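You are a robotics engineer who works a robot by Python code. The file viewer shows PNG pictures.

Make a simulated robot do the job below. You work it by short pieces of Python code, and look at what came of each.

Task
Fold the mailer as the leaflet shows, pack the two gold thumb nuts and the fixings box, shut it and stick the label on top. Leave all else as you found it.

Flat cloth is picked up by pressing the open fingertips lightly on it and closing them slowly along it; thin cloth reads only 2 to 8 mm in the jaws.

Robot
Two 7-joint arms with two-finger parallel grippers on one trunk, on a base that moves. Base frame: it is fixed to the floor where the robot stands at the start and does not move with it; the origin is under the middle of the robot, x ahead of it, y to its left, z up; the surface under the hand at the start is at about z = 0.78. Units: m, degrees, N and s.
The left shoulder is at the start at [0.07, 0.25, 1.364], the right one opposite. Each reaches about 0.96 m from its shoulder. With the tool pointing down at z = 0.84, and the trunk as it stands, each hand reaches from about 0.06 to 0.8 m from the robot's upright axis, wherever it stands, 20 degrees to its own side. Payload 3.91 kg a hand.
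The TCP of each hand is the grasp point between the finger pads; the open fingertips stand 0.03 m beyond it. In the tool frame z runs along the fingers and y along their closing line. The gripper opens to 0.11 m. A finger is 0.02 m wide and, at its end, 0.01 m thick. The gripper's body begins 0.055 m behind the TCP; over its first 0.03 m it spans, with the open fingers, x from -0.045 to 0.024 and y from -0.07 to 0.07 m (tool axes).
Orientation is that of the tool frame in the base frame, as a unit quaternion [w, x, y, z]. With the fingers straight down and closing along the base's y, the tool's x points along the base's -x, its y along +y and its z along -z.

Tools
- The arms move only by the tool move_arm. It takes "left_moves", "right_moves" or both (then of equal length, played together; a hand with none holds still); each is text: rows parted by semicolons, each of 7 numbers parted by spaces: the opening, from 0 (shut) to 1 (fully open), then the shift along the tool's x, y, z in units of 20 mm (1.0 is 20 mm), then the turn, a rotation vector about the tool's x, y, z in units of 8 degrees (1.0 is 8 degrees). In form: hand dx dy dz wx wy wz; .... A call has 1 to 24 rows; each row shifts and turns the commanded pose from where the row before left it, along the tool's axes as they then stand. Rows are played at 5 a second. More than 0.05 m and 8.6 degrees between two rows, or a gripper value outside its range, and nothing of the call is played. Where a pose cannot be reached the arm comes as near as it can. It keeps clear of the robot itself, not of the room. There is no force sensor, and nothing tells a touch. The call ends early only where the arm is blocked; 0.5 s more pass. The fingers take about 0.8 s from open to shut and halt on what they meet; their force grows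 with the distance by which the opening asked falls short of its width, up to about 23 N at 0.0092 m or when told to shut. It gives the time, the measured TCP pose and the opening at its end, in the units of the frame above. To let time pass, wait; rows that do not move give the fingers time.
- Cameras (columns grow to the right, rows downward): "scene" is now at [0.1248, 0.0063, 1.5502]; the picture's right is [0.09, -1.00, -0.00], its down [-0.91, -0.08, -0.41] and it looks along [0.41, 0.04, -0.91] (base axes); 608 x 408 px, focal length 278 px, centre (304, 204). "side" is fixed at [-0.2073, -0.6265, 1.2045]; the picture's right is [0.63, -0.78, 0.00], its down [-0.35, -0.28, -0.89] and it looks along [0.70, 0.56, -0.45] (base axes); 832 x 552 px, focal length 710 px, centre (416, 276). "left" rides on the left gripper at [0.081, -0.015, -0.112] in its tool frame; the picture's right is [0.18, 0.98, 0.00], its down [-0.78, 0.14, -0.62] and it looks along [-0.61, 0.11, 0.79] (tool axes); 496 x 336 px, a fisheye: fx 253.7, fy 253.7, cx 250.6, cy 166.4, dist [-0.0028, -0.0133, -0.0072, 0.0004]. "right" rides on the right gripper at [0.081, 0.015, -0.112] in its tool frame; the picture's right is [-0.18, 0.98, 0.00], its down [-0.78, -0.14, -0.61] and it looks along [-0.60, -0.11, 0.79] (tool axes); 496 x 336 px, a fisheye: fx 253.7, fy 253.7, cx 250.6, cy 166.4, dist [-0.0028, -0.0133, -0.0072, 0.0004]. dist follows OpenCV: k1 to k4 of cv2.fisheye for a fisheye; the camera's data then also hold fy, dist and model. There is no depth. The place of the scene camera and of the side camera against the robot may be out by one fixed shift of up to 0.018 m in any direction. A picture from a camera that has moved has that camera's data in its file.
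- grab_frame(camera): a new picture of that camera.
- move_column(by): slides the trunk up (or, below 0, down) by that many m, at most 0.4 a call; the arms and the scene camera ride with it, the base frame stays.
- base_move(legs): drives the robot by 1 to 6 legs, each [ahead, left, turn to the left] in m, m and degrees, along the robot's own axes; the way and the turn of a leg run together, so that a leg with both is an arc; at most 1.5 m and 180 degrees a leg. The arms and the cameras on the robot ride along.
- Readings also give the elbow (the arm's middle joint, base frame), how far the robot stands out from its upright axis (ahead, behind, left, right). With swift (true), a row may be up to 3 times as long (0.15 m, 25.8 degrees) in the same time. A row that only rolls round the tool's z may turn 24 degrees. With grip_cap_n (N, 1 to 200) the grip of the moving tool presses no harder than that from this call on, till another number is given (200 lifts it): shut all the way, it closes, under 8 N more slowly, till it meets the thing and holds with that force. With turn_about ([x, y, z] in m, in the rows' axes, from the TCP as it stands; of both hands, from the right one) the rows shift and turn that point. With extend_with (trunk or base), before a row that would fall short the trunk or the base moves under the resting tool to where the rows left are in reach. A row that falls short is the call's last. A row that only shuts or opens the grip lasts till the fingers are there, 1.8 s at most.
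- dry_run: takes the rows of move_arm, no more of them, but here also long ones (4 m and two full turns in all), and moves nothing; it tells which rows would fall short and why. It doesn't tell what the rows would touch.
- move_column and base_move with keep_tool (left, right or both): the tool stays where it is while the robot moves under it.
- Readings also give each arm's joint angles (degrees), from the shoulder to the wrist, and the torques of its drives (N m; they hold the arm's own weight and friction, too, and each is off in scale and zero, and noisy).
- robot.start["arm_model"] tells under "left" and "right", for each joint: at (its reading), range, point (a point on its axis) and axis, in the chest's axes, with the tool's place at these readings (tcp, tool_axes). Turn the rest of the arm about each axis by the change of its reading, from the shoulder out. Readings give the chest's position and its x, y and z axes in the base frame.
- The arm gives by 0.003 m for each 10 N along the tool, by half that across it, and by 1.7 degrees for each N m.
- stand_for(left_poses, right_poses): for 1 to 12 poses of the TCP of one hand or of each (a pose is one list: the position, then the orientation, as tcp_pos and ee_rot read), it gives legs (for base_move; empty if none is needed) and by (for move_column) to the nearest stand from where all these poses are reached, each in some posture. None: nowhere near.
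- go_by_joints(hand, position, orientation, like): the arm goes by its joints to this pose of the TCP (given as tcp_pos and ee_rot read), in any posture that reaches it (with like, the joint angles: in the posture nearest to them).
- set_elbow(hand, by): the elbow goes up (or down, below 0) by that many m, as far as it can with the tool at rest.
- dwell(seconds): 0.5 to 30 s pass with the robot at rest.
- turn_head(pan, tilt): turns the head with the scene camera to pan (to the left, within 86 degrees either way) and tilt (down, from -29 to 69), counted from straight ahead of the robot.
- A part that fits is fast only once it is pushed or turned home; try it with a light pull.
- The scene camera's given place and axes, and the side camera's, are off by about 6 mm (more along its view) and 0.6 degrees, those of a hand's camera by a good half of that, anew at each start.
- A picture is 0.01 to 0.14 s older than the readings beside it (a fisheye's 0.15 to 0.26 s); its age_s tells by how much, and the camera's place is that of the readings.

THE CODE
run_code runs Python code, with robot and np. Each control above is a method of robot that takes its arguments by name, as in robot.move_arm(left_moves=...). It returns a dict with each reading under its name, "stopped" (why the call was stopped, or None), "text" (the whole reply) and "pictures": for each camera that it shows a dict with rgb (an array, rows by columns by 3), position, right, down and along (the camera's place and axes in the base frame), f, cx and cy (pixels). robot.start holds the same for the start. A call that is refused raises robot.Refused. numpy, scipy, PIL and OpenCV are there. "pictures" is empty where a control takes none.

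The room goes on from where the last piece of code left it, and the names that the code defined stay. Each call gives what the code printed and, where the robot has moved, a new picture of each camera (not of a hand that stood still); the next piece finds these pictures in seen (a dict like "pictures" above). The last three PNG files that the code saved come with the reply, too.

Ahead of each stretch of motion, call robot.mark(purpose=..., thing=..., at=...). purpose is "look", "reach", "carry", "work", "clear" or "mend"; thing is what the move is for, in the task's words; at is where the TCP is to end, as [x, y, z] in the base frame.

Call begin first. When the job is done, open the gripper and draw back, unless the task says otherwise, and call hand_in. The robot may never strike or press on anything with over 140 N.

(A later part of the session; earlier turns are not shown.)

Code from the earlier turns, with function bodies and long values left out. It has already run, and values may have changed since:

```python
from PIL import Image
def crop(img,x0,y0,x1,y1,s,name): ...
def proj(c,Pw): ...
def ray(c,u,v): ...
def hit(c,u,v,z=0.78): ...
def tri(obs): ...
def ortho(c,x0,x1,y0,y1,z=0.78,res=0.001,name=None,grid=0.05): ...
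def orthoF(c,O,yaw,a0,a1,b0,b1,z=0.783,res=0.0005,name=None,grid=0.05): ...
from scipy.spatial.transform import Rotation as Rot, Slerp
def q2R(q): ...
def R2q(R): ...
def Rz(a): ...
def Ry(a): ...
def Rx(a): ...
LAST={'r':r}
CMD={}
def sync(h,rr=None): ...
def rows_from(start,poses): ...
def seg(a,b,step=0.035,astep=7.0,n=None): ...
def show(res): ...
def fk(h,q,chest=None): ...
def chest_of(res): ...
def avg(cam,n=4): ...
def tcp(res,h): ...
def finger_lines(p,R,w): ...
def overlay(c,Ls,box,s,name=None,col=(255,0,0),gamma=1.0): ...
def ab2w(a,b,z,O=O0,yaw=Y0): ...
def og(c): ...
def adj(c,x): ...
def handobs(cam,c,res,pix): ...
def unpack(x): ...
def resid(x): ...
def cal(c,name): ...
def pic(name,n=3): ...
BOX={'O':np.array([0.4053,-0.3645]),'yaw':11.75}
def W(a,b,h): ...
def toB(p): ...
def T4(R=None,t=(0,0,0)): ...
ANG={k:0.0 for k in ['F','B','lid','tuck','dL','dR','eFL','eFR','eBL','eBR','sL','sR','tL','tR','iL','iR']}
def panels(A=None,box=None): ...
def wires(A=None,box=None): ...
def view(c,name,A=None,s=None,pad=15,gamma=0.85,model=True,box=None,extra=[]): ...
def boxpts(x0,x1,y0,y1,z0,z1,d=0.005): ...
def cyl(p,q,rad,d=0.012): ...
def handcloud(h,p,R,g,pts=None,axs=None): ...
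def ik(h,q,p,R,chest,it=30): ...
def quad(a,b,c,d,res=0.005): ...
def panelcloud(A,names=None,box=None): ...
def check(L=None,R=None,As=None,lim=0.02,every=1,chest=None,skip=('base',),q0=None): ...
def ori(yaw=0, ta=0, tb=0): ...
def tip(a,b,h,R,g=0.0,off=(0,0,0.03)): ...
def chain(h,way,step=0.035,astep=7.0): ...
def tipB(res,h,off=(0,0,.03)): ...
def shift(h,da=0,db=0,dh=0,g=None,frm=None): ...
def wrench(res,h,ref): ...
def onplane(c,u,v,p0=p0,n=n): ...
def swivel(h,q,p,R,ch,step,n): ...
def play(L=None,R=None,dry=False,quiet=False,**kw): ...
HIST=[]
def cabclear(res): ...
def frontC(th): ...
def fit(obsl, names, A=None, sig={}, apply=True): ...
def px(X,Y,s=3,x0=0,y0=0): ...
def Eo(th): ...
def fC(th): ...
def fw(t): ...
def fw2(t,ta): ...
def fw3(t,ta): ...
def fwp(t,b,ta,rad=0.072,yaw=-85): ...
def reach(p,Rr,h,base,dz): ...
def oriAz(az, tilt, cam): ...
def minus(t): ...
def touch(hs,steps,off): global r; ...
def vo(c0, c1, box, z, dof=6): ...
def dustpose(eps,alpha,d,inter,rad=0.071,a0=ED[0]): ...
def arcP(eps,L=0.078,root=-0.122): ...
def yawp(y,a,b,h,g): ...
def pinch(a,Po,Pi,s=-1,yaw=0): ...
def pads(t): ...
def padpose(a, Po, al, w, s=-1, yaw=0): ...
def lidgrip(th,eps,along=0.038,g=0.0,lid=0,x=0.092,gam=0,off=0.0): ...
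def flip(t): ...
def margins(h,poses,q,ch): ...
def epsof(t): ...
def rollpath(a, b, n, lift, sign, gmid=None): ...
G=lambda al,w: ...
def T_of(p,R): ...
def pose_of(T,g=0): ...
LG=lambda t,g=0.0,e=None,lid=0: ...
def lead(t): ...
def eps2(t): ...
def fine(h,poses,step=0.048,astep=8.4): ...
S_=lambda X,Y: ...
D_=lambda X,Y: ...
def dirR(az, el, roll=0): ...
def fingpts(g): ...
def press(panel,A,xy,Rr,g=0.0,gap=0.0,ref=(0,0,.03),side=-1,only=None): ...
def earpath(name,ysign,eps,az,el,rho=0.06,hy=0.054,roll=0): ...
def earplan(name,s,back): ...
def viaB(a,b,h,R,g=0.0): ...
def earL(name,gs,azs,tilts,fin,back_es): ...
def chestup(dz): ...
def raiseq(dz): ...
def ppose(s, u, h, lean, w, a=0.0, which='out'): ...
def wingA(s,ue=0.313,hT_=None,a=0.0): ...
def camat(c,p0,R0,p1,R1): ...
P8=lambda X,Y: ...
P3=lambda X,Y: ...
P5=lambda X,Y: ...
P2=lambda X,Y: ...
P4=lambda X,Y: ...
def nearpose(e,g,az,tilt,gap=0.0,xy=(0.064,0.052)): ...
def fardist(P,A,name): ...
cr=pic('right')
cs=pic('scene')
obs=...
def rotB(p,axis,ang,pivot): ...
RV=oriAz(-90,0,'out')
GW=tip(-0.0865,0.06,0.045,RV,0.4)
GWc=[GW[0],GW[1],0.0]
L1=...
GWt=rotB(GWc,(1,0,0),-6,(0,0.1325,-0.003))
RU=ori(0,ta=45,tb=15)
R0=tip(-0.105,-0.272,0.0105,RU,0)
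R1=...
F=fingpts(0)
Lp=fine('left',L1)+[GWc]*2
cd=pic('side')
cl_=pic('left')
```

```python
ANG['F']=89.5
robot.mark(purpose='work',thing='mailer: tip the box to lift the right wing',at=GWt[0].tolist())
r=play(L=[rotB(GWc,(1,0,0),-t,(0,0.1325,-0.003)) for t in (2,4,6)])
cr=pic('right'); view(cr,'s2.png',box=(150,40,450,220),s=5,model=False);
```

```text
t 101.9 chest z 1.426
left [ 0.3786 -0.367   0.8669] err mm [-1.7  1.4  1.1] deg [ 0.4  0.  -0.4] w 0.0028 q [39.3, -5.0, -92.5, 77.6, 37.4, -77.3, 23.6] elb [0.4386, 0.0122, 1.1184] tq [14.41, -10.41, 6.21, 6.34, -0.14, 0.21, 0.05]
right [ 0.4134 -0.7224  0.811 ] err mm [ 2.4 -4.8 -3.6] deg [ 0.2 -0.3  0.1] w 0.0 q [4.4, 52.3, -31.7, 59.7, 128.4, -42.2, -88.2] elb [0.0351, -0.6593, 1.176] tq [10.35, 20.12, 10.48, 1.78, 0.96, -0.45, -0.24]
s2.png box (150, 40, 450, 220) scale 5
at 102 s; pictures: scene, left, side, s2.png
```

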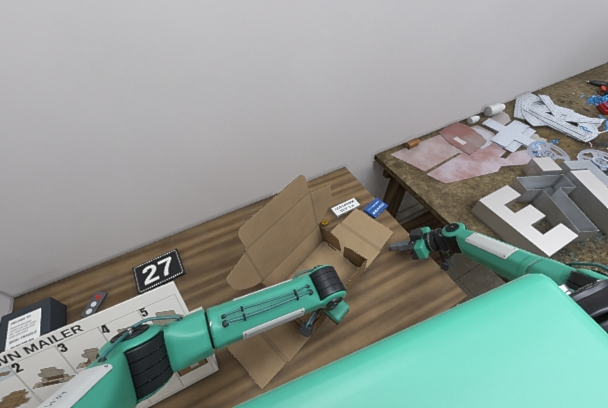

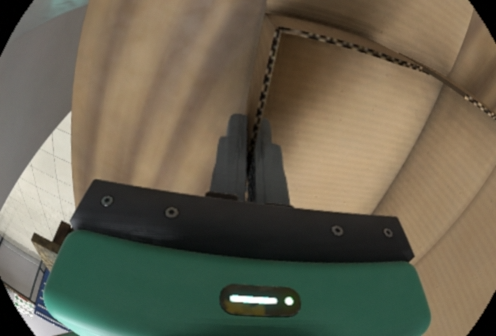

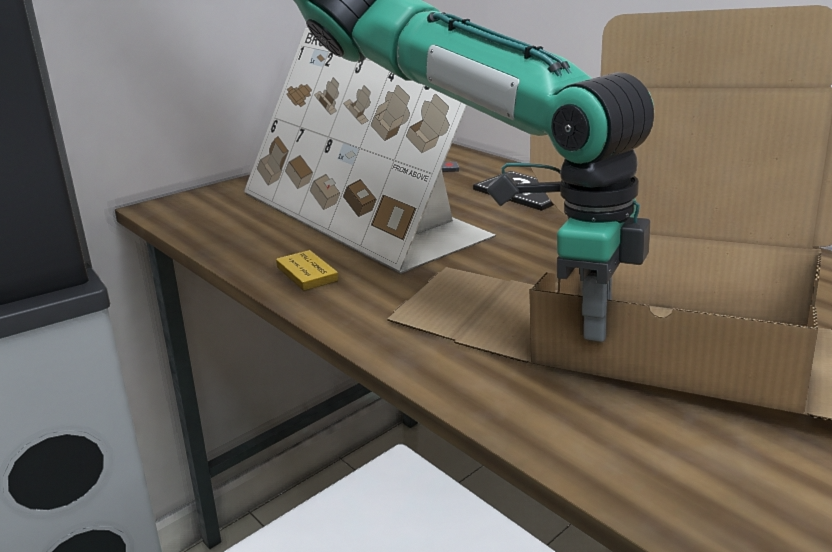

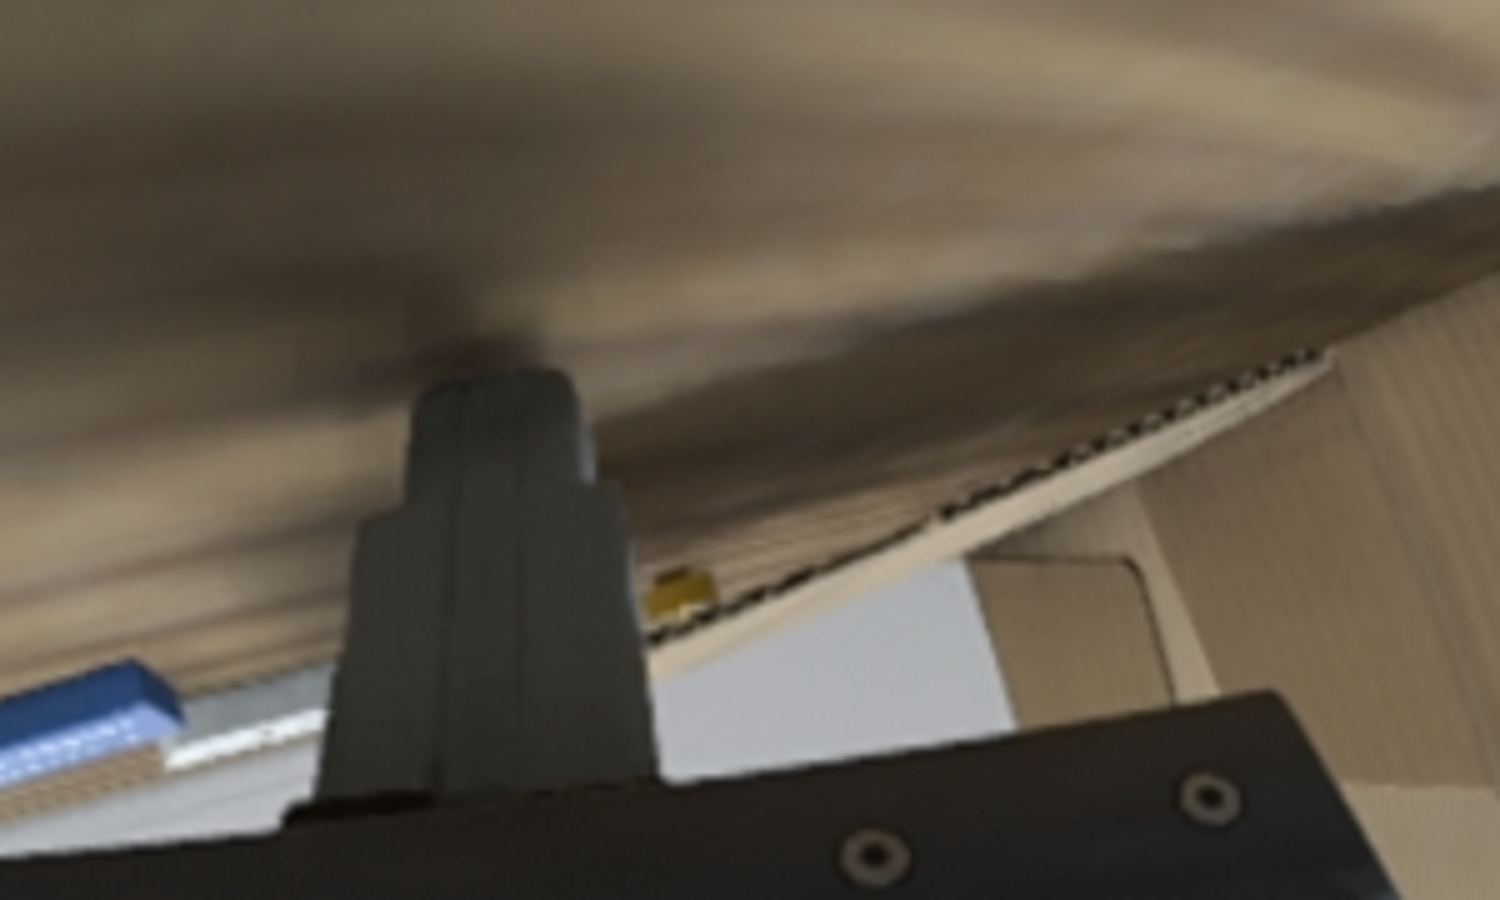

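```python
def press2(panel,A,xy,Rr,g=0.0,gap=0.0,ref=(0,0,.03),only=None,side=-1):
    # hinges in the board's mid-plane
    p=press(panel,A,xy,Rr,g,gap-(0.00225 if side<0 else -0.00225),ref,side,only)
    return [p[0]-np.array([0,0,0.00225]),p[1],p[2]]
def WA(S,phi,th): return {'s'+S:phi,'t'+S:th/2,'i'+S:th/2}
def wingUp(s,states,r=0.052):
    S='L' if s>0 else 'R'; P=[];A=[]
    for phi,th,ta,ln,a in states:
        An=WA(S,phi,th); P.append(press2('i'+S,An,(r,-s*a),ori(0,ta=ta,tb=-s*ln),0.0,ref=(0,-s*0.01,0.03))); A.append(An)
    return P,A
st=[(12,6,45,17,-.058),(18,12,44,20,-.058),(26,17,42,23,-.058),(36,22,37,25,-.058),(47,26,31,24,-.057),(58,30,24,20,-.055),(69,34,17,15,-.052),(79,39,10,10,-.049),(86,46,4,5,-.046),(88,58,0,0,-.045)]
PU,AU=wingUp(-1,st)
IN=[tip(-0.082,-0.284,0.013,RU,0),tip(-0.06,-0.289,0.016,RU,0)]
print([toB(p[0]+p[1].apply([0,0.01,.03])).round(3).tolist() for p in IN+PU])
Lu=[GWt,GWt]+[rotB(GWc,(1,0,0),-t,(0,0.1325,-0.003)) for t in (4,2,0)]
a=CMD['right']
for p in IN+PU: print(round(np.linalg.norm(p[0]-a[0]),3),round(np.degrees((a[1].inv()*p[1]).magnitude()),1),end=' | '); a=p
print()
qq=check(L=[GWc],R=PU,As=AU,lim=0.03); print(margins('right',IN+PU,LAST['r']['right_joint angles'],chest_of(LAST['r'])))
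play(R=IN+PU,dry=True);
```

```text
[[-0.084, -0.274, 0.015], [-0.062, -0.279, 0.018], [-0.058, -0.286, 0.001], [-0.058, -0.283, 0.028], [-0.058, -0.27, 0.06], [-0.058, -0.246, 0.093], [-0.057, -0.216, 0.117], [-0.055, -0.185, 0.131], [-0.052, -0.155, 0.138], [-0.049, -0.126, 0.138], [-0.046, -0.103, 0.132], [-0.045, -0.09, 0.123]]
0.026 0.0 | 0.023 0.0 | 0.019 2.0 | 0.026 3.2 | 0.035 3.6 | 0.041 5.4 | 0.04 6.1 | 0.038 8.1 | 0.034 8.6 | 0.032 8.6 | 0.026 7.8 | 0.018 6.4 | 
left q [ 40.  -9. -92.  70.  41. -80.  21.] elbow [ 0.428 -0.018  1.126]
right q [ 38.  55. -69. 103.  57. -74.  21.] elbow [ 0.148 -0.702  1.238]
left fing - F 0mm@0; right fing - iR 1mm@7; right body - table 28mm@0; right cam - table 11mm@0; HANDS Larm Rbody 25mm@9
(array([75., 69., 78., 41., 38., 41., 83.]), np.float64(0.0001), array([ 38.,  55., -69., 103.,  57., -74.,  21.]), {'fing': np.float64(0.125), 'body': np.float64(0.21), 'cam': np.float64(0.258), 'arm': np.float64(0.293)})
every row is in reach
at 102 s; pictures: scene, side
```

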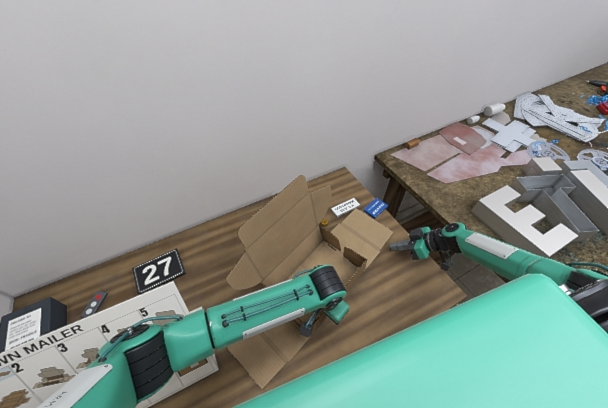

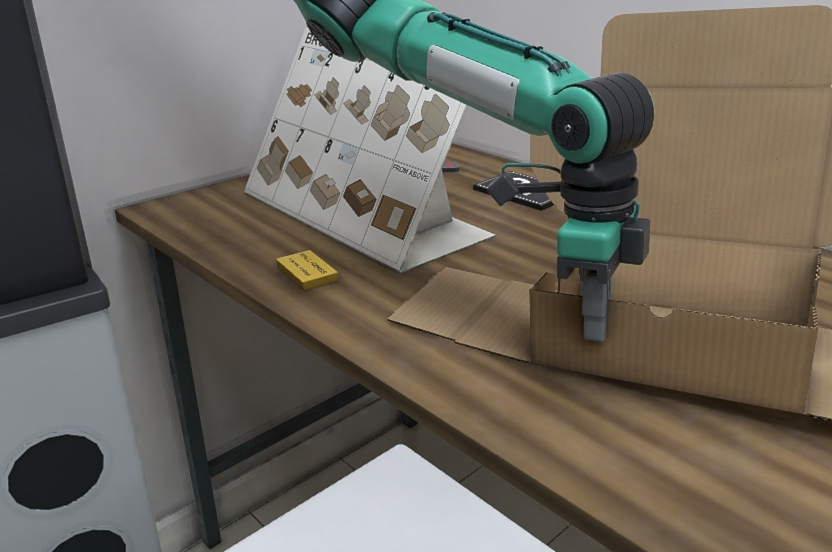

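```python
robot.mark(purpose='work',thing='mailer: raise right side wall',at=PU[-1][0].tolist())
Rp=fine('right',IN+PU[1:])
r=play(L=Lu,R=Rp)
cd=pic('side'); cr=pic('right'); cs=pic('scene')
view(cd,'s1.png',A=AU[-1],box=(660,170,832,460),s=4); view(cr,'s2.png',A=AU[-1],box=(0,0,496,260),s=3); view(cs,'s3.png',A=AU[-1],box=(300,190,420,300),s=8);
```

```text
t 105.0 chest z 1.4251
left [ 0.3827 -0.3746  0.8601] err mm [0.7 2.2 1.5] deg [-0.1 -0.3  0.6] w 0.0028 q [40.3, -8.9, -93.1, 71.4, 40.9, -80.6, 22.8] elb [0.4306, -0.0117, 1.1252] tq [14.4, -13.92, 6.06, 6.99, 0.12, 0.93, -0.36]
right [ 0.4543 -0.5287  0.9351] err mm [-0.  -3.3 -1. ] deg [-0.2 -0.3 -0.2] w 0.0 q [34.7, 55.2, -65.3, 104.1, 55.1, -75.3, 20.4] elb [0.1397, -0.697, 1.2341] tq [14.95, 9.7, 11.13, 5.29, 0.85, 0.37, -0.06]
s1.png box (660, 170, 832, 460) scale 4
s2.png box (0, 0, 496, 260) scale 3
s3.png box (300, 190, 420, 300) scale 8
at 105 s; pictures: scene, right, left, side, s1.png, s2.png, s3.png
```

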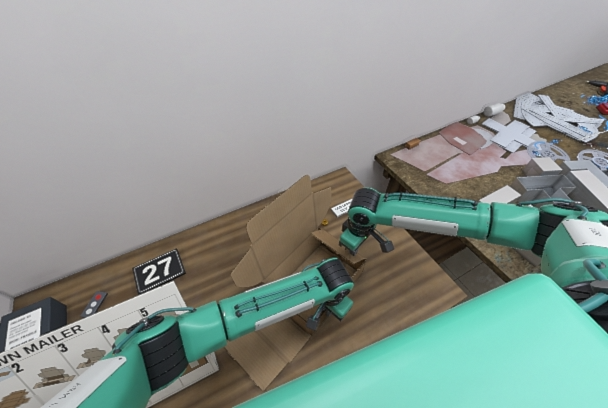

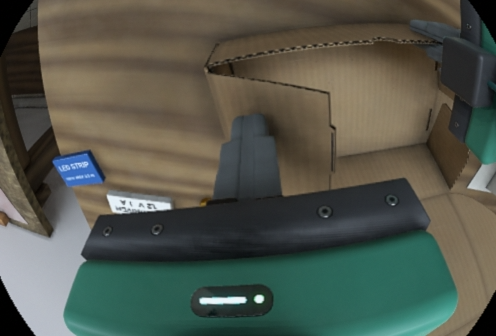

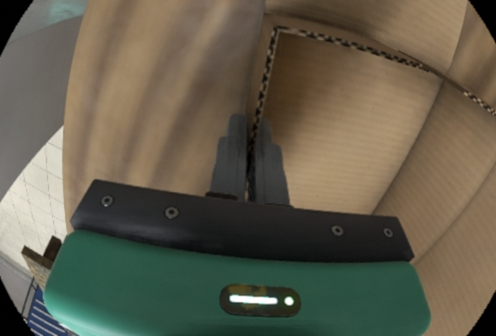

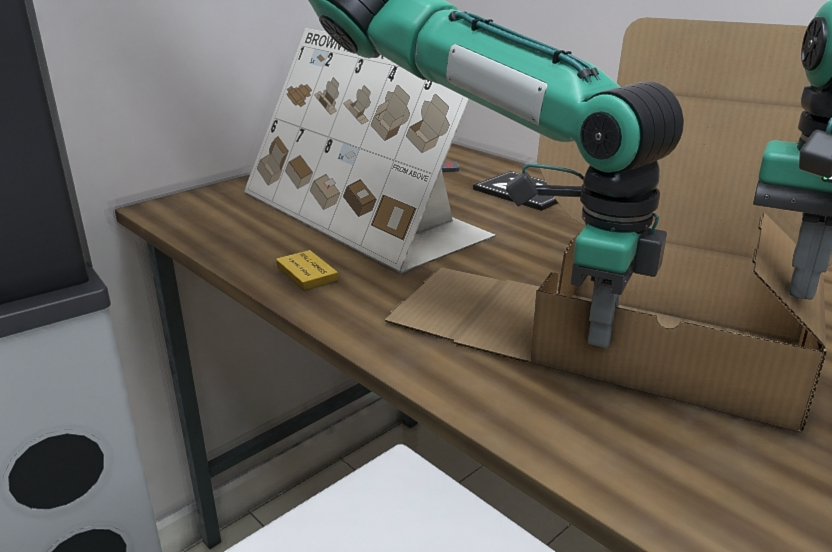

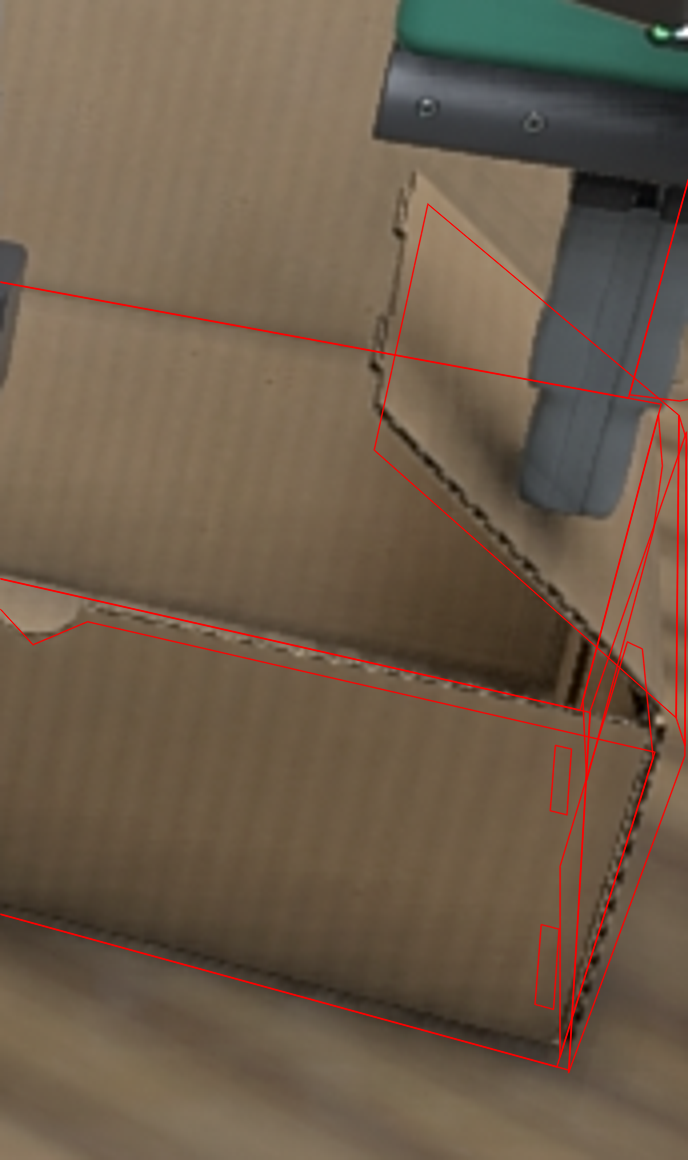

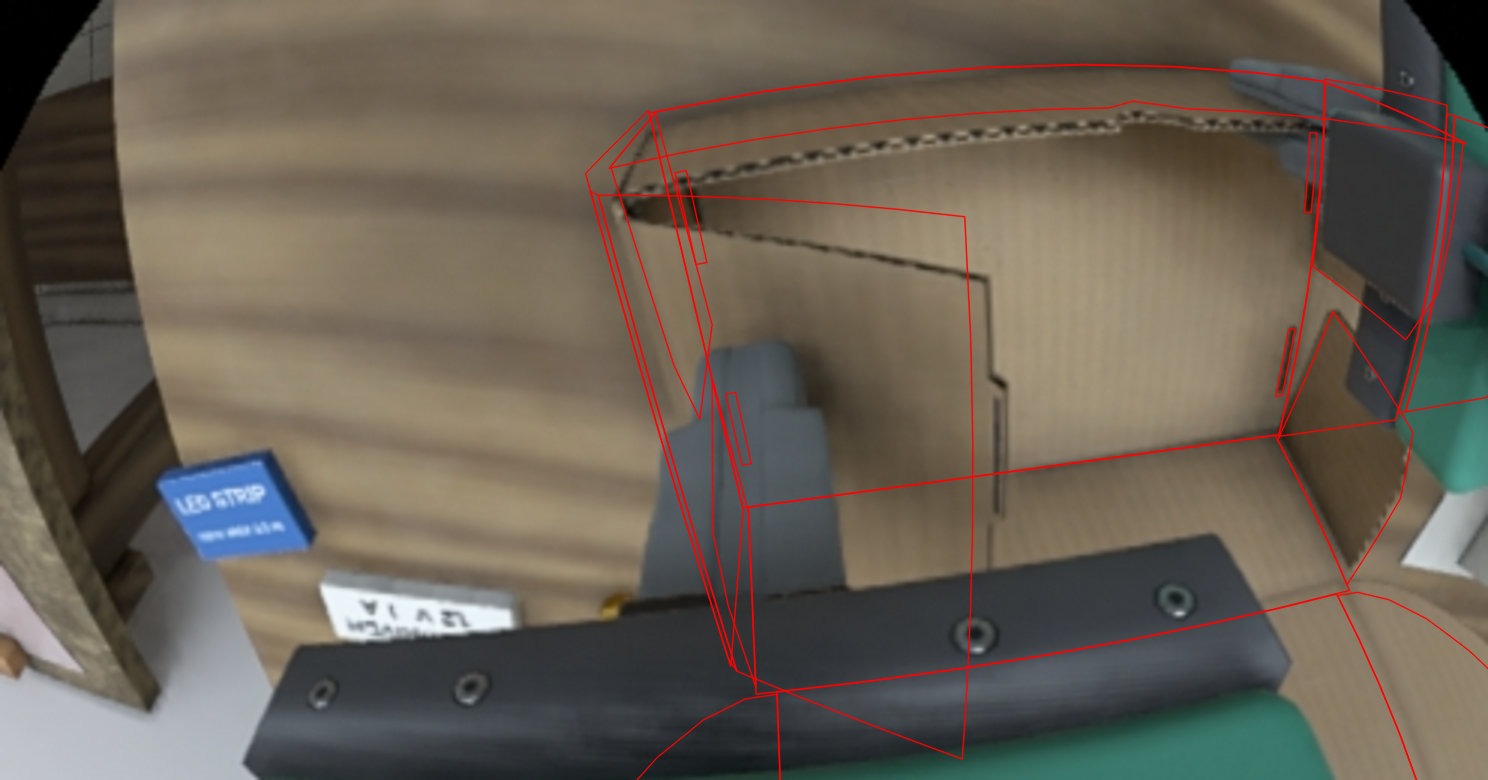

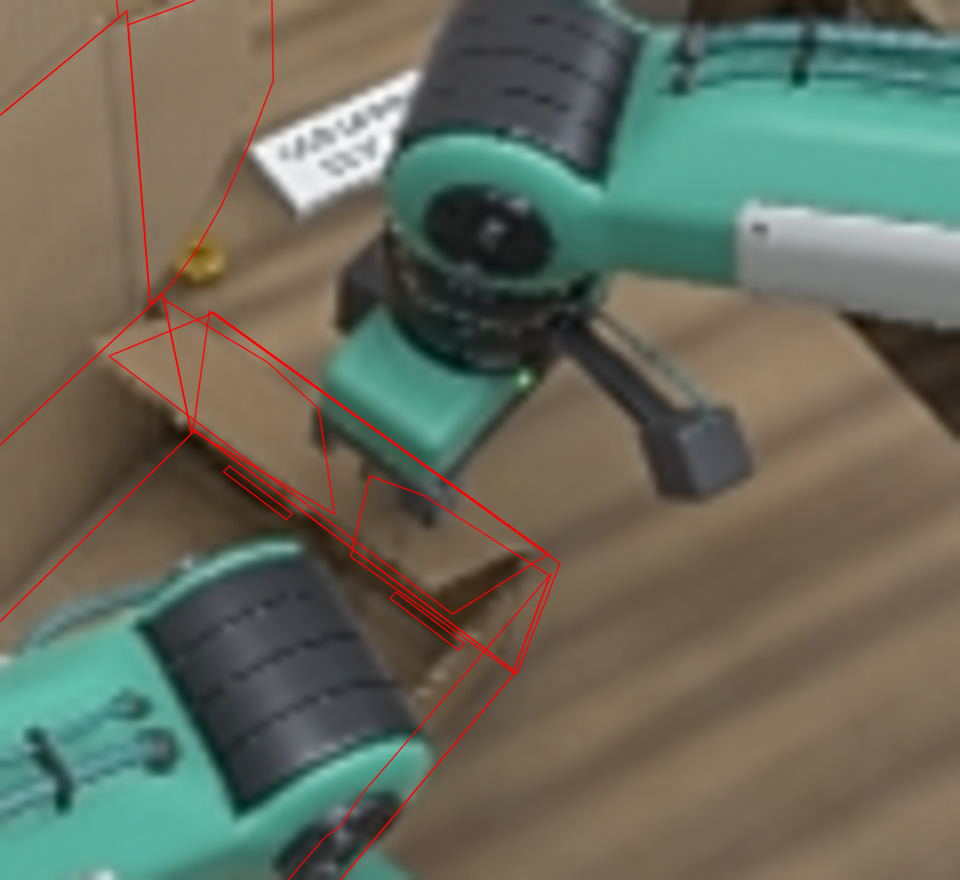

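```python
_panels0=panels
def panels(A=None,box=None):
    box=box or BOX; A_={**ANG,**(A or {})}; out=_panels0(A,box)
    ro=A_.get('roll',0); dz=A_.get('dz',0)*1e-3
    if ro or dz:
        B=out['Mbase']; sg=1 if ro>0 else -1
        T=T4(Rz(0),[0,0,dz])@B@T4(Rz(0),[0,sg*.1325,0])@T4(Rx(-ro))@T4(Rz(0),[0,-sg*.1325,0])@np.linalg.inv(B)
        for k in out: out[k]=T@out[k] if k[0]=='M' else (T@np.c_[out[k],np.ones(len(out[k]))].T).T[:,:3]
    return out
ANG.update(WA('R',89,56)); ANG.update({'roll':0.01,'dz':-2.0})
Pa=lambda X,Y: px(X,Y,4,660,170); Pc=lambda X,Y: px(X,Y,8,300,190)
cl_=pic('left')
obs=[(cd,'iR',(0.085,-0.0805),Pa(378,405)),(cd,'iR',(0.085,0.0805),Pa(417,175)),(cd,'F',(0.0875,0.13),Pa(655,722)),(cd,'base',(-.0865,-.1325),Pa(570,1045)),
 (cr,'iR',(0.085,-0.0805),P3(987,278)),(cr,'sR',(0.0885,-0.0875),P3(612,203)),(cr,'F',(0.0875,0.13),P3(625,191)),
 (cs,'iR',(0.085,0.0805),Pc(92,342)),(cs,'iR',(0.085,-0.0805),Pc(432,593)),
 (cd,'F',(0.0875,-0.13),np.array([537.5,290.5])),(cd,'base',(-.0865,.1325),np.array([530.5,361.5])),(cl_,'F',(0.0875,-0.13),np.array([275.5,27.5]))]
fit(obs,['x','y','yaw','roll','sR','iR','F'])
r=LAST['r']; print('tip corner',tipB(r,'right',(0,0.01,.03)).round(4),' left tip',tipB(r,'left').round(4))
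M=panels()['MiR']; p,R=tcp(r,'right'); print('in panel',(np.linalg.inv(M)@np.r_[p+R.apply([0,0.01,.03]),1]).round(4))
print('left force',wrench(r,'left',HIST[-3]))
view(cd,'s1.png',box=(660,170,832,460),s=4); view(cr,'s2.png',box=(0,0,496,260),s=3);
```

```text
{'x': np.float64(5.7), 'y': np.float64(3.1), 'yaw': np.float64(1.2), 'roll': np.float64(0.8), 'sR': np.float64(1.4), 'iR': np.float64(-5.8), 'F': np.float64(-2.1)} res [-0.1  0.1 -0.2 -2.3 -1.2  2.2  0.3 -1.  -0.6 -1.6  0.5  1.  -2.1  0.
 -0.7 -0.1  0.4  0.  -0.1  3.3  0.6  1.3  0.7 -0.5]
{'O': array([ 0.48437812, -0.41546255]), 'yaw': np.float64(12.64122961353256)} {'F': 87, 'B': 76, 'lid': 7, 'tuck': -3, 'dR': 3, 'eFL': 90, 'eFR': 92, 'eBL': 90, 'eBR': 91, 'sR': 90, 'tR': 28, 'iR': 22, 'roll': 1, 'dz': -2}
tip corner [-0.0538 -0.094   0.1215]  left tip [-0.0901  0.0621  0.0465]
in panel [ 0.0415 -0.0538  0.0012  1.    ]
left force [-2.6 -4.5 -0.7]
s1.png box (660, 170, 832, 460) scale 4
s2.png box (0, 0, 496, 260) scale 3
at 105 s; pictures: s1.png, s2.png
```

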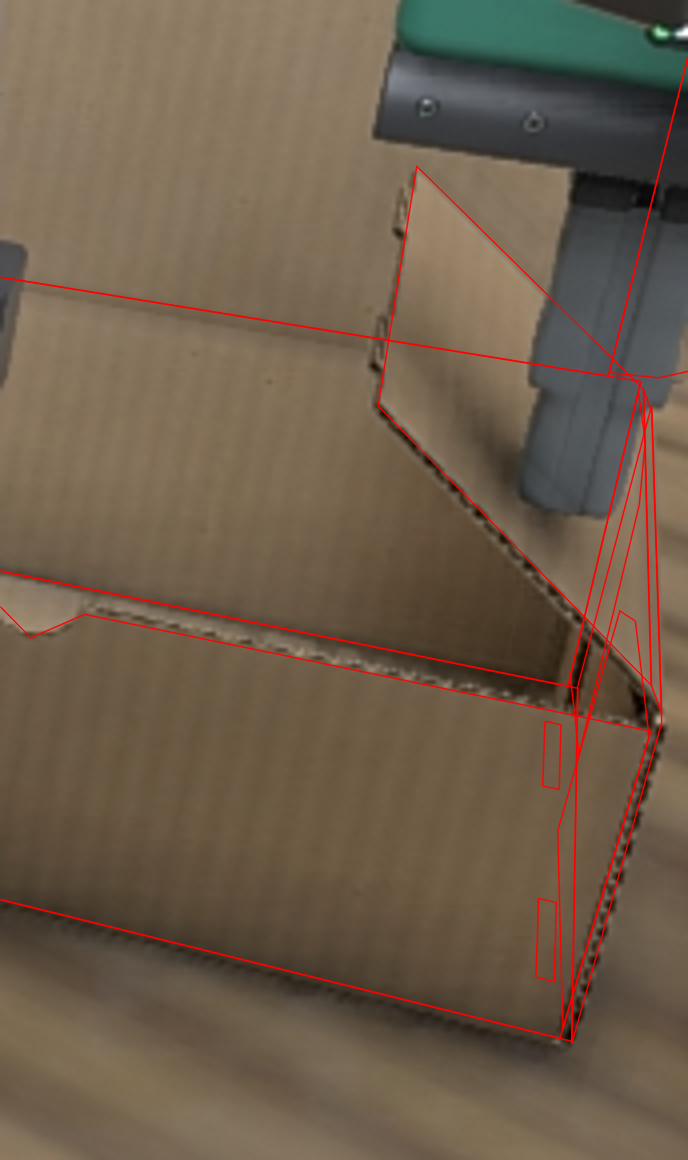

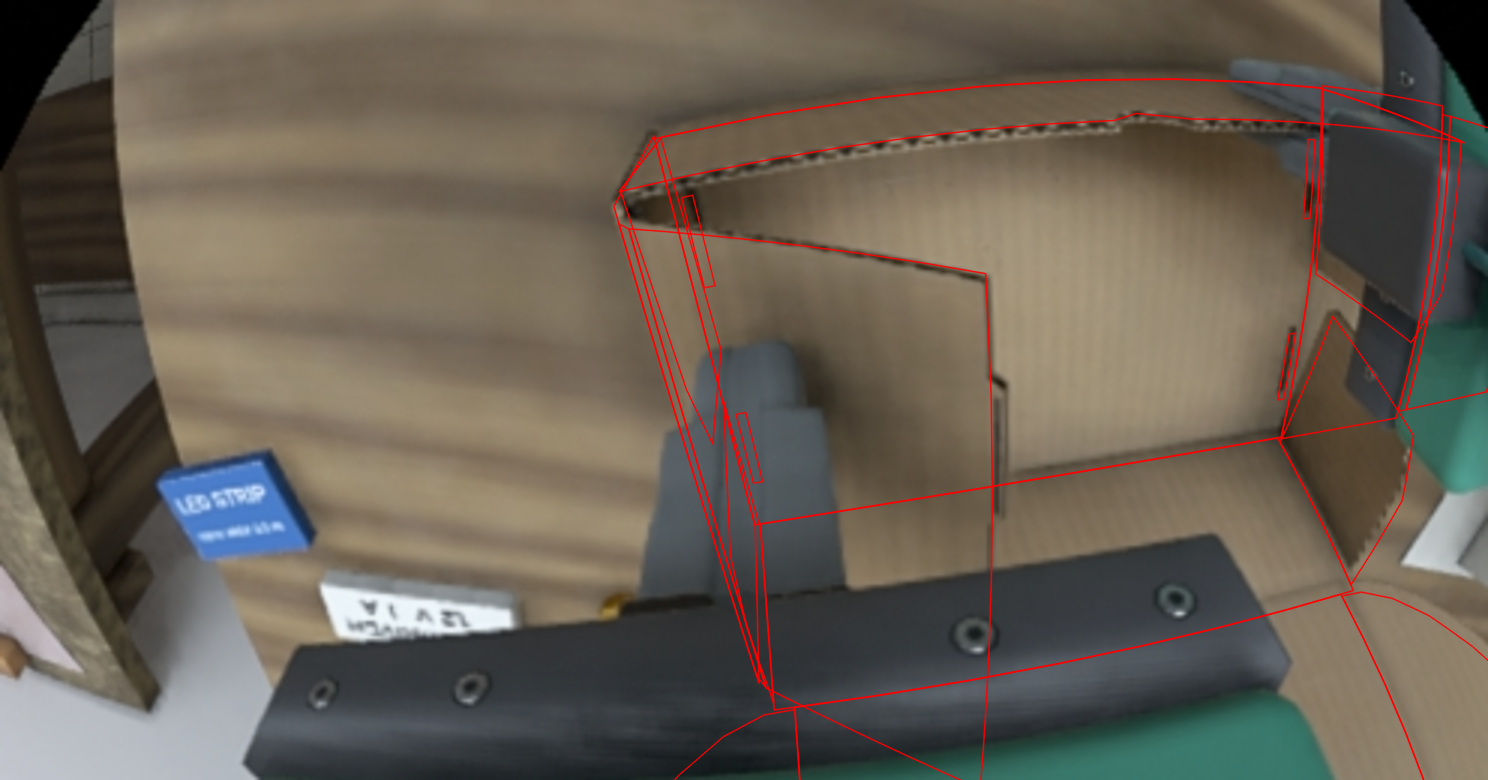

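```python
pn=panels(); cd=pic('side',6)
a=overlay(cd,[pn['eFR']],(785,300,832,380),12,gamma=0.7); b=overlay(cd,[pn['eBR']],(785,300,832,380),12,gamma=0.7); c=overlay(cd,[],(785,300,832,380),12,gamma=0.7)
Image.fromarray(np.hstack([a,b,c])).save('s1.png')
cl_=pic('left'); view(cl_,'s2.png',box=(0,0,496,336),s=3,model=False);
```

```text
s2.png box (0, 0, 496, 336) scale 3
at 105 s; pictures: s1.png, s2.png
```

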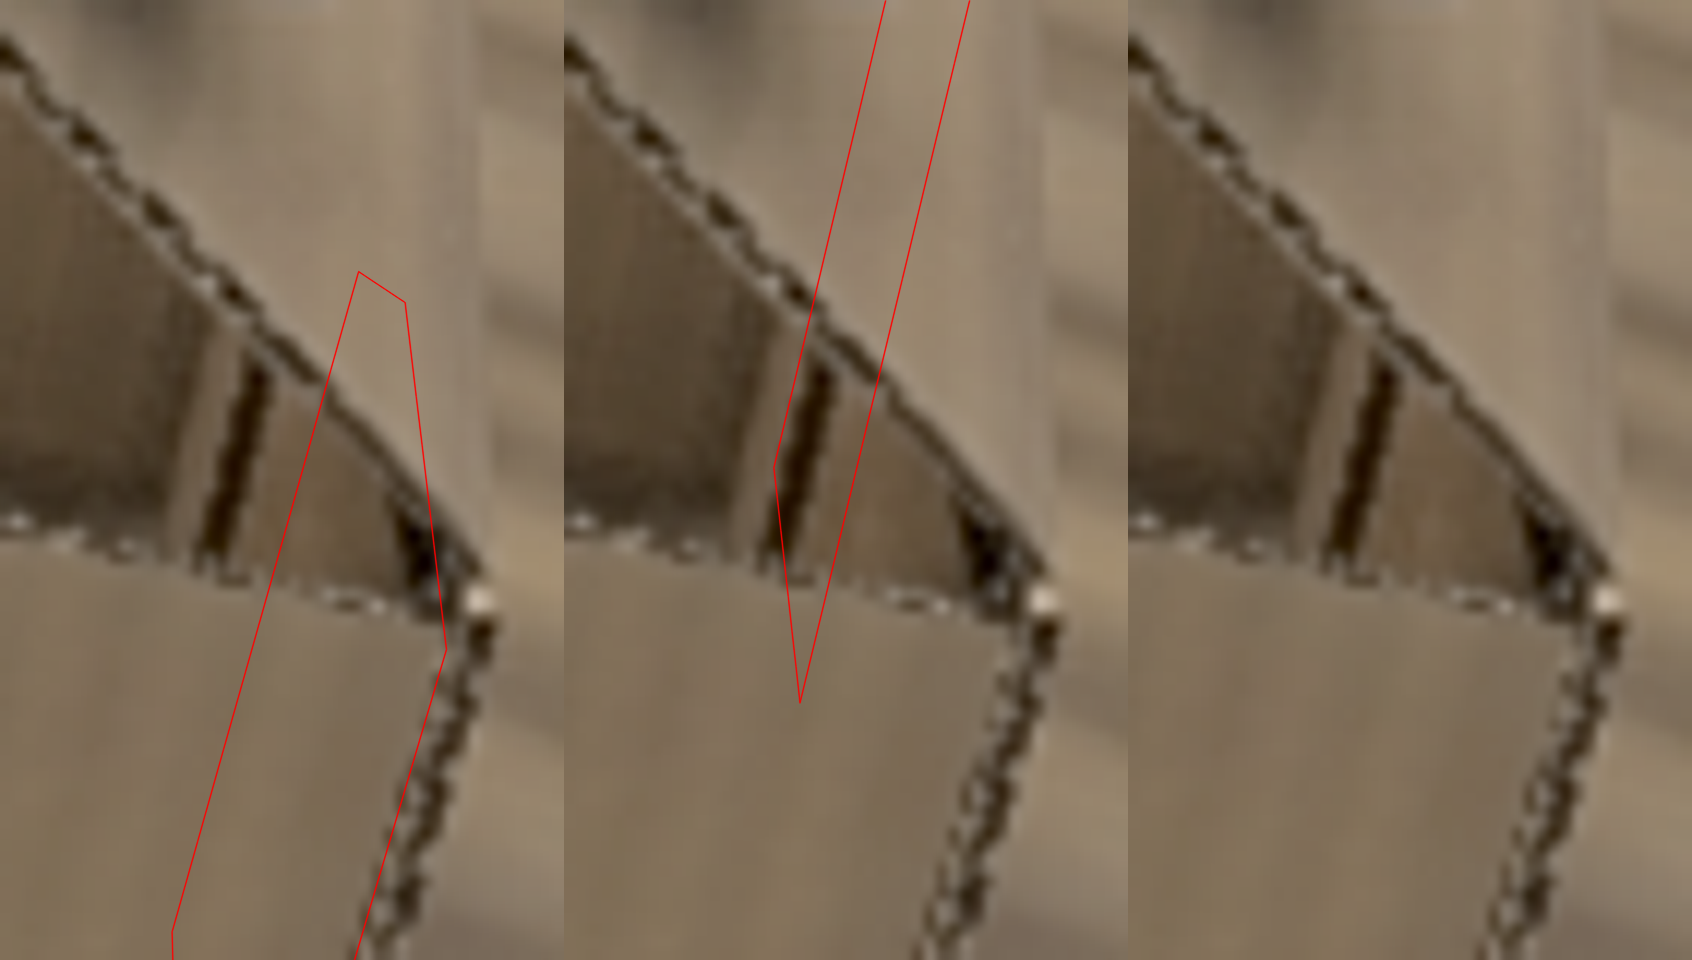

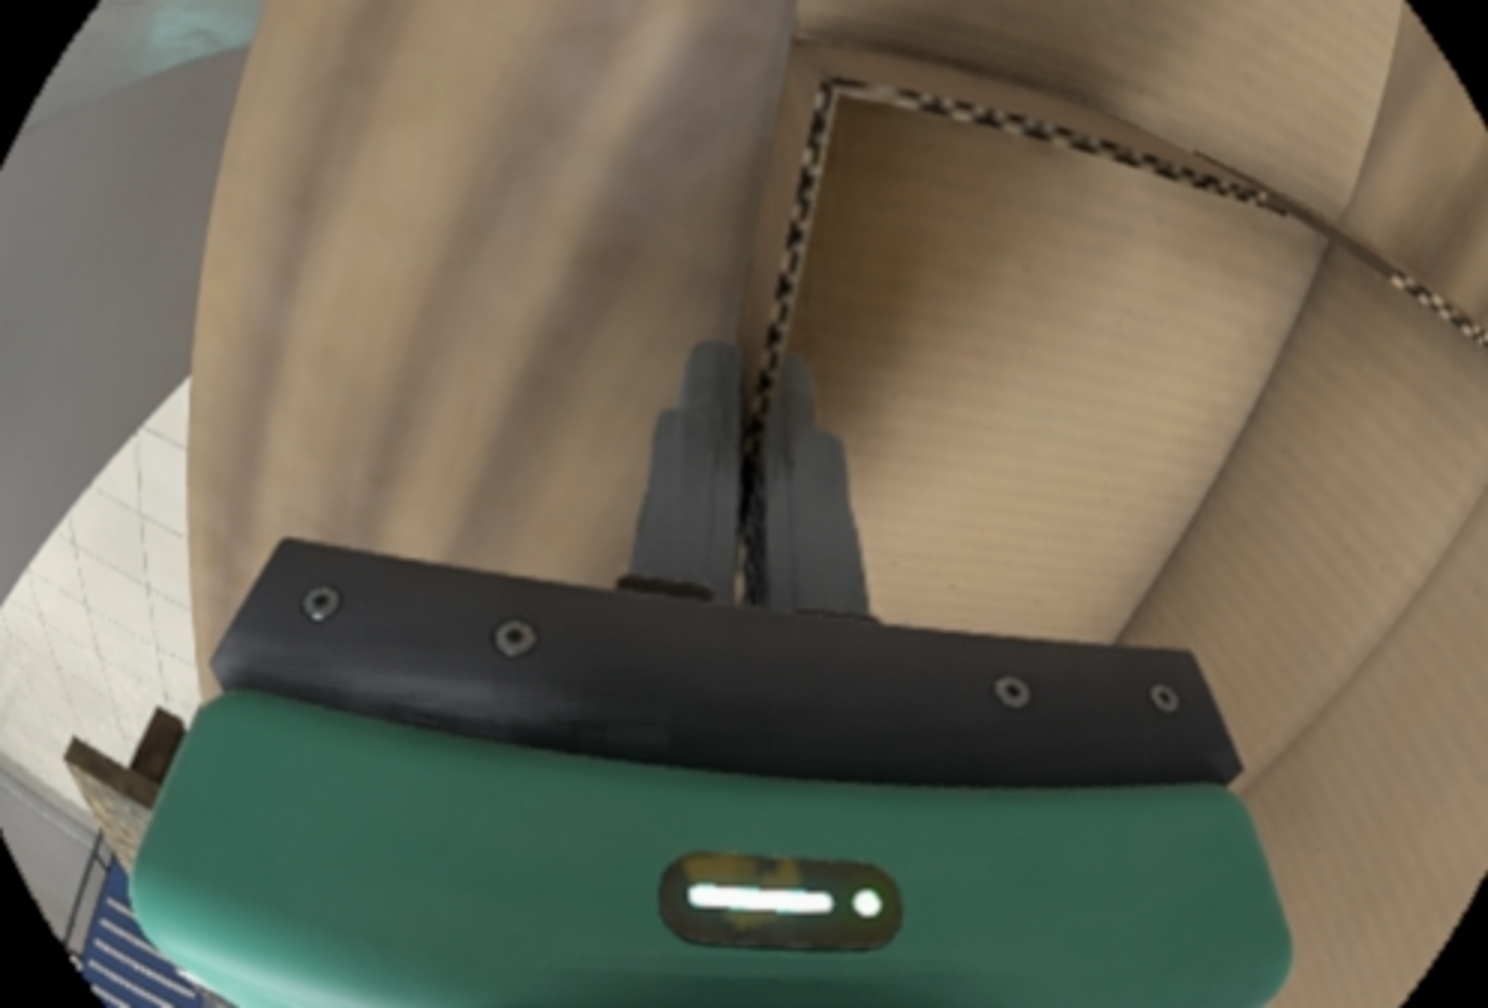

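```python
ANG.update({'roll':0.0,'dz':0.0})
def wingOver(s,states,a,uo=0.136):
    S='L' if s>0 else 'R'; P=[];A=[]
    for th,r_,w in states:
        An=WA(S,90,th); g=w/0.11
        P.append(press2('i'+S,An,(r_,-s*a),ori(0),g,ref=(0,-s*w/2,0.03),only=-s)); A.append(An)
    return P,A
stB=[(54,0.036,0.016),(60,0.040,0.032),(68,0.044,0.048),(78,0.049,0.062),(90,0.054,0.066),(102,0.058,0.066),(116,0.061,0.066)]
PB_,AB_=wingOver(-1,stB,-0.053)
print(pads(CMD['right']))
for p in PB_: print(pads(p))
check(R=PB_,As=AB_)
robot.mark(purpose='work',thing='mailer: roll right inner panel over',at=PB_[-1][0].tolist())
r=play(R=PB_); print('left force',wrench(r,'left',HIST[-4]))
cd=pic('side'); cr=pic('right'); ANG.update(AB_[-1])
view(cd,'s1.png',A={'dz':-2},box=(660,170,832,460),s=4); view(cr,'s2.png',A={'dz':-2},box=(0,0,496,260),s=3);
```

```text
[array([-0.0534, -0.1007,  0.1225]), array([-0.0534, -0.1007,  0.1225])]
[array([-0.053 , -0.1204,  0.1194]), array([-0.053 , -0.1044,  0.1194])]
[array([-0.053 , -0.1295,  0.1177]), array([-0.053 , -0.0975,  0.1177])]
[array([-0.053 , -0.1377,  0.1132]), array([-0.053 , -0.0897,  0.1132])]
[array([-0.053 , -0.1429,  0.1051]), array([-0.053 , -0.0809,  0.1051])]
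[array([-0.053 , -0.1396,  0.0924]), array([-0.053 , -0.0736,  0.0924])]
[array([-0.053 , -0.1361,  0.0798]), array([-0.053 , -0.0701,  0.0798])]
[array([-0.053 , -0.1372,  0.0643]), array([-0.053 , -0.0712,  0.0643])]
left q [ 40.  -9. -93.  70.  42. -80.  22.] elbow [ 0.432 -0.018  1.127]
right q [ 33.  51. -67.  96.  53. -70.  17.] elbow [ 0.148 -0.683  1.205]
left fing - F 0mm@0; right fing - iR 0mm@6; right fing - sR 4mm@5; right fing - tR 4mm@5; right fing - eFR 7mm@5
t 106.9 chest z 1.4249
left [ 0.3815 -0.3723  0.8572] err mm [-0.5  4.5 -1.4] deg [ 0.1 -0.4  0.2] w 0.0028 q [40.2, -9.1, -93.2, 70.7, 40.9, -80.2, 22.2] elb [0.4294, -0.0154, 1.1261] tq [16.44, -14.48, 7.84, 8.48, 0.21, 0.74, -0.09]
right [ 0.4576 -0.5323  0.889 ] err mm [ 2.1 -3.6 11.1] deg [ 0.6 -0.4 -0. ] w 0.0643 q [33.5, 52.5, -67.5, 97.0, 54.4, -69.7, 16.5] elb [0.1476, -0.686, 1.2134] tq [3.38, 4.54, 2.88, 0.24, 0.74, 0.75, -0.26]
left force [-1.8 -3.3  5.5]
s1.png box (660, 170, 832, 460) scale 4
s2.png box (0, 0, 496, 260) scale 3
at 107 s; pictures: scene, right, side, s1.png, s2.png
```

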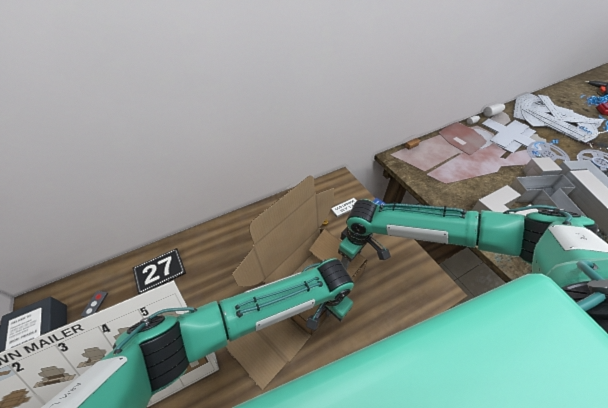

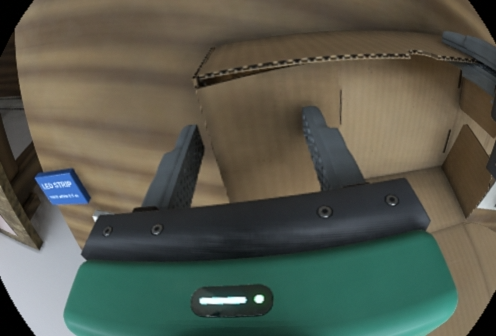

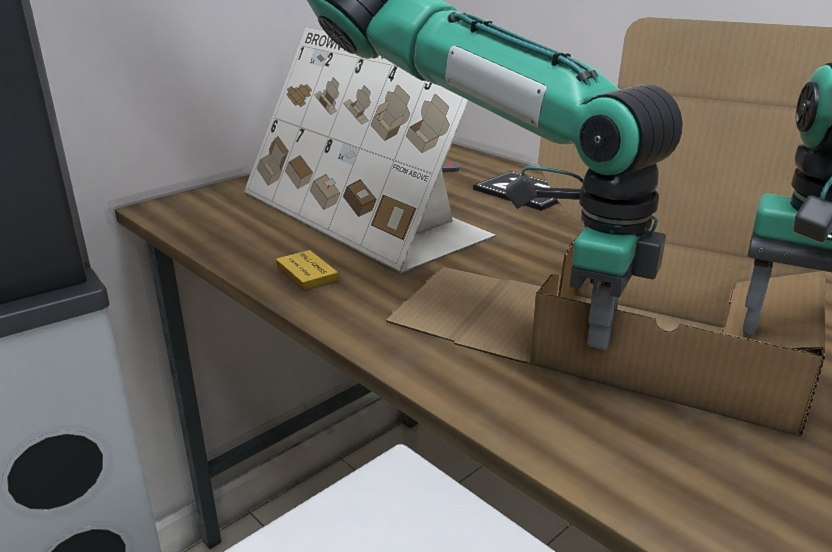

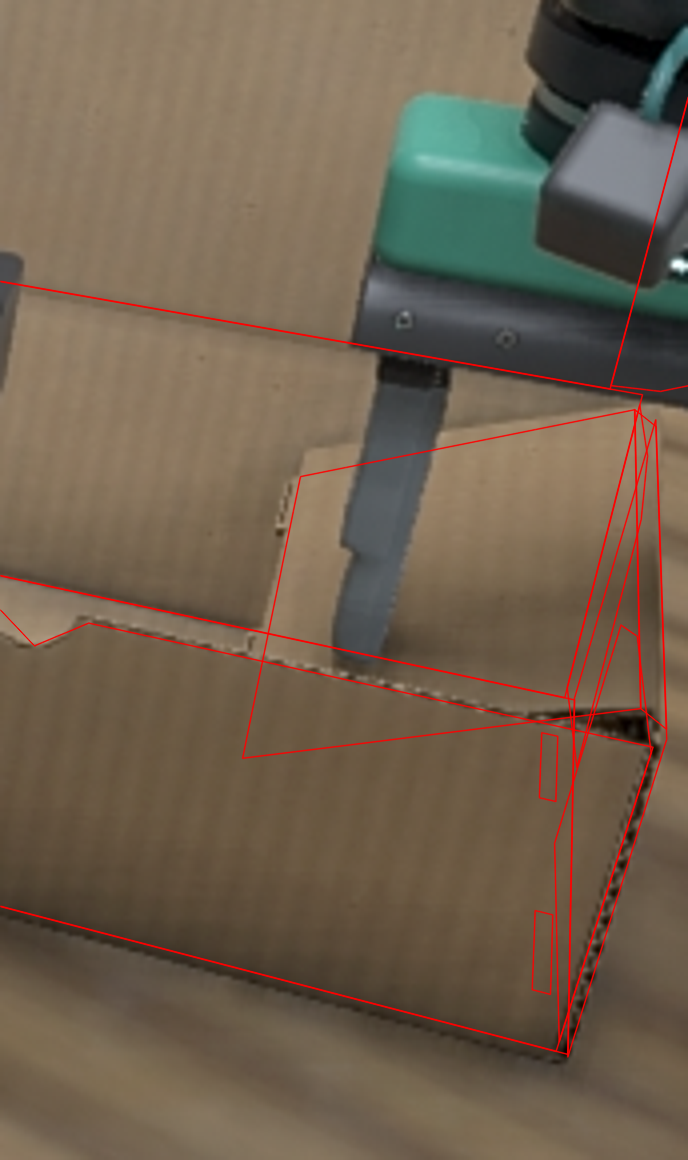

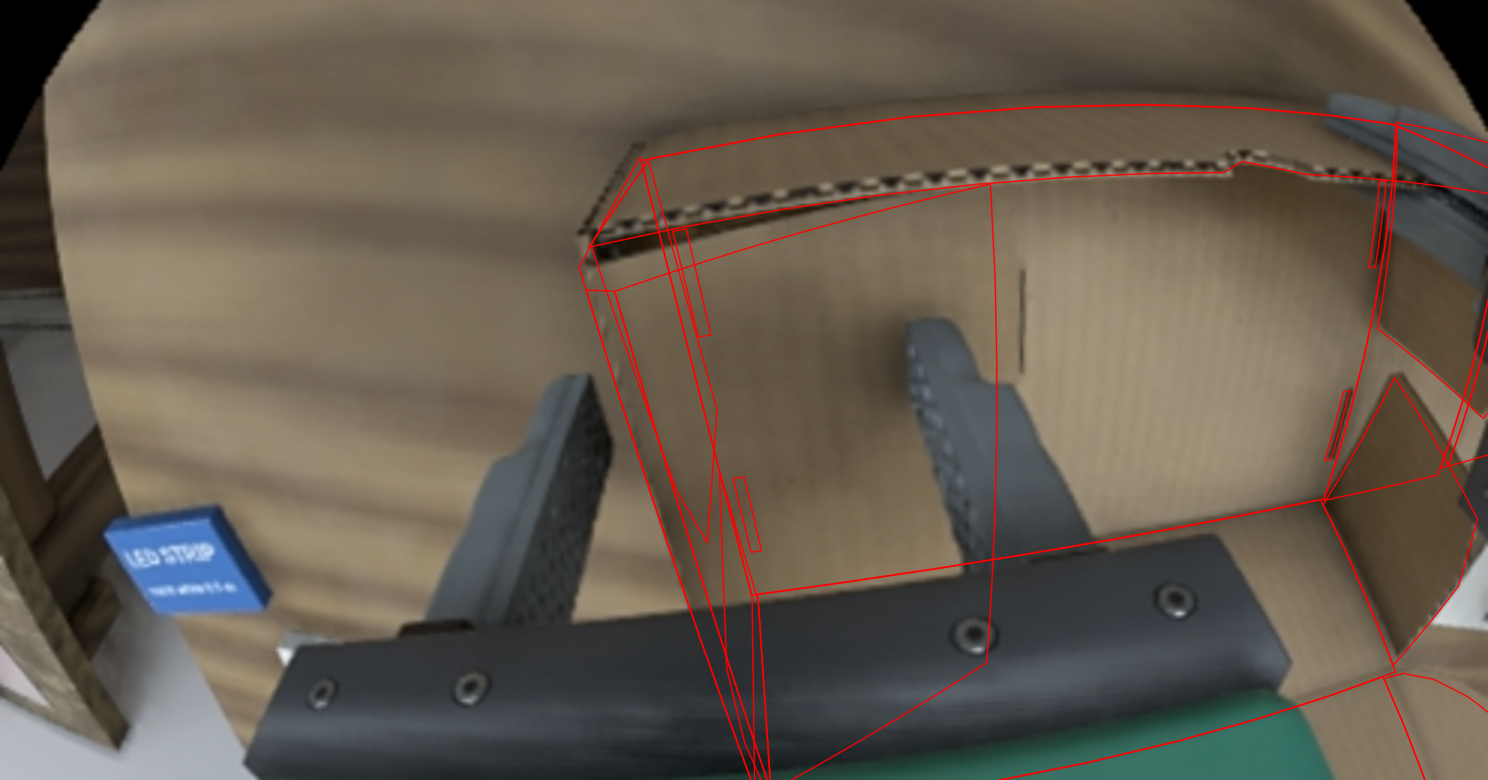

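```python
cr=pic('right',6); cd=pic('side',6); cs=pic('scene',6)
view(cr,'s1.png',box=(170,30,300,210),s=7,model=False,gamma=0.7); view(cd,'s2.png',box=(712,250,832,380),s=9,model=False,gamma=0.7); view(cs,'s3.png',box=(295,205,395,295),s=11,model=False,gamma=0.8)
print(wrench(LAST['r'],'right',HIST[-2]))
```

```text
s1.png box (170, 30, 300, 210) scale 7
s2.png box (712, 250, 832, 380) scale 9
s3.png box (295, 205, 395, 295) scale 11
[  3.2   1.8 -30.9]
at 107 s; pictures: s1.png, s2.png, s3.png
```

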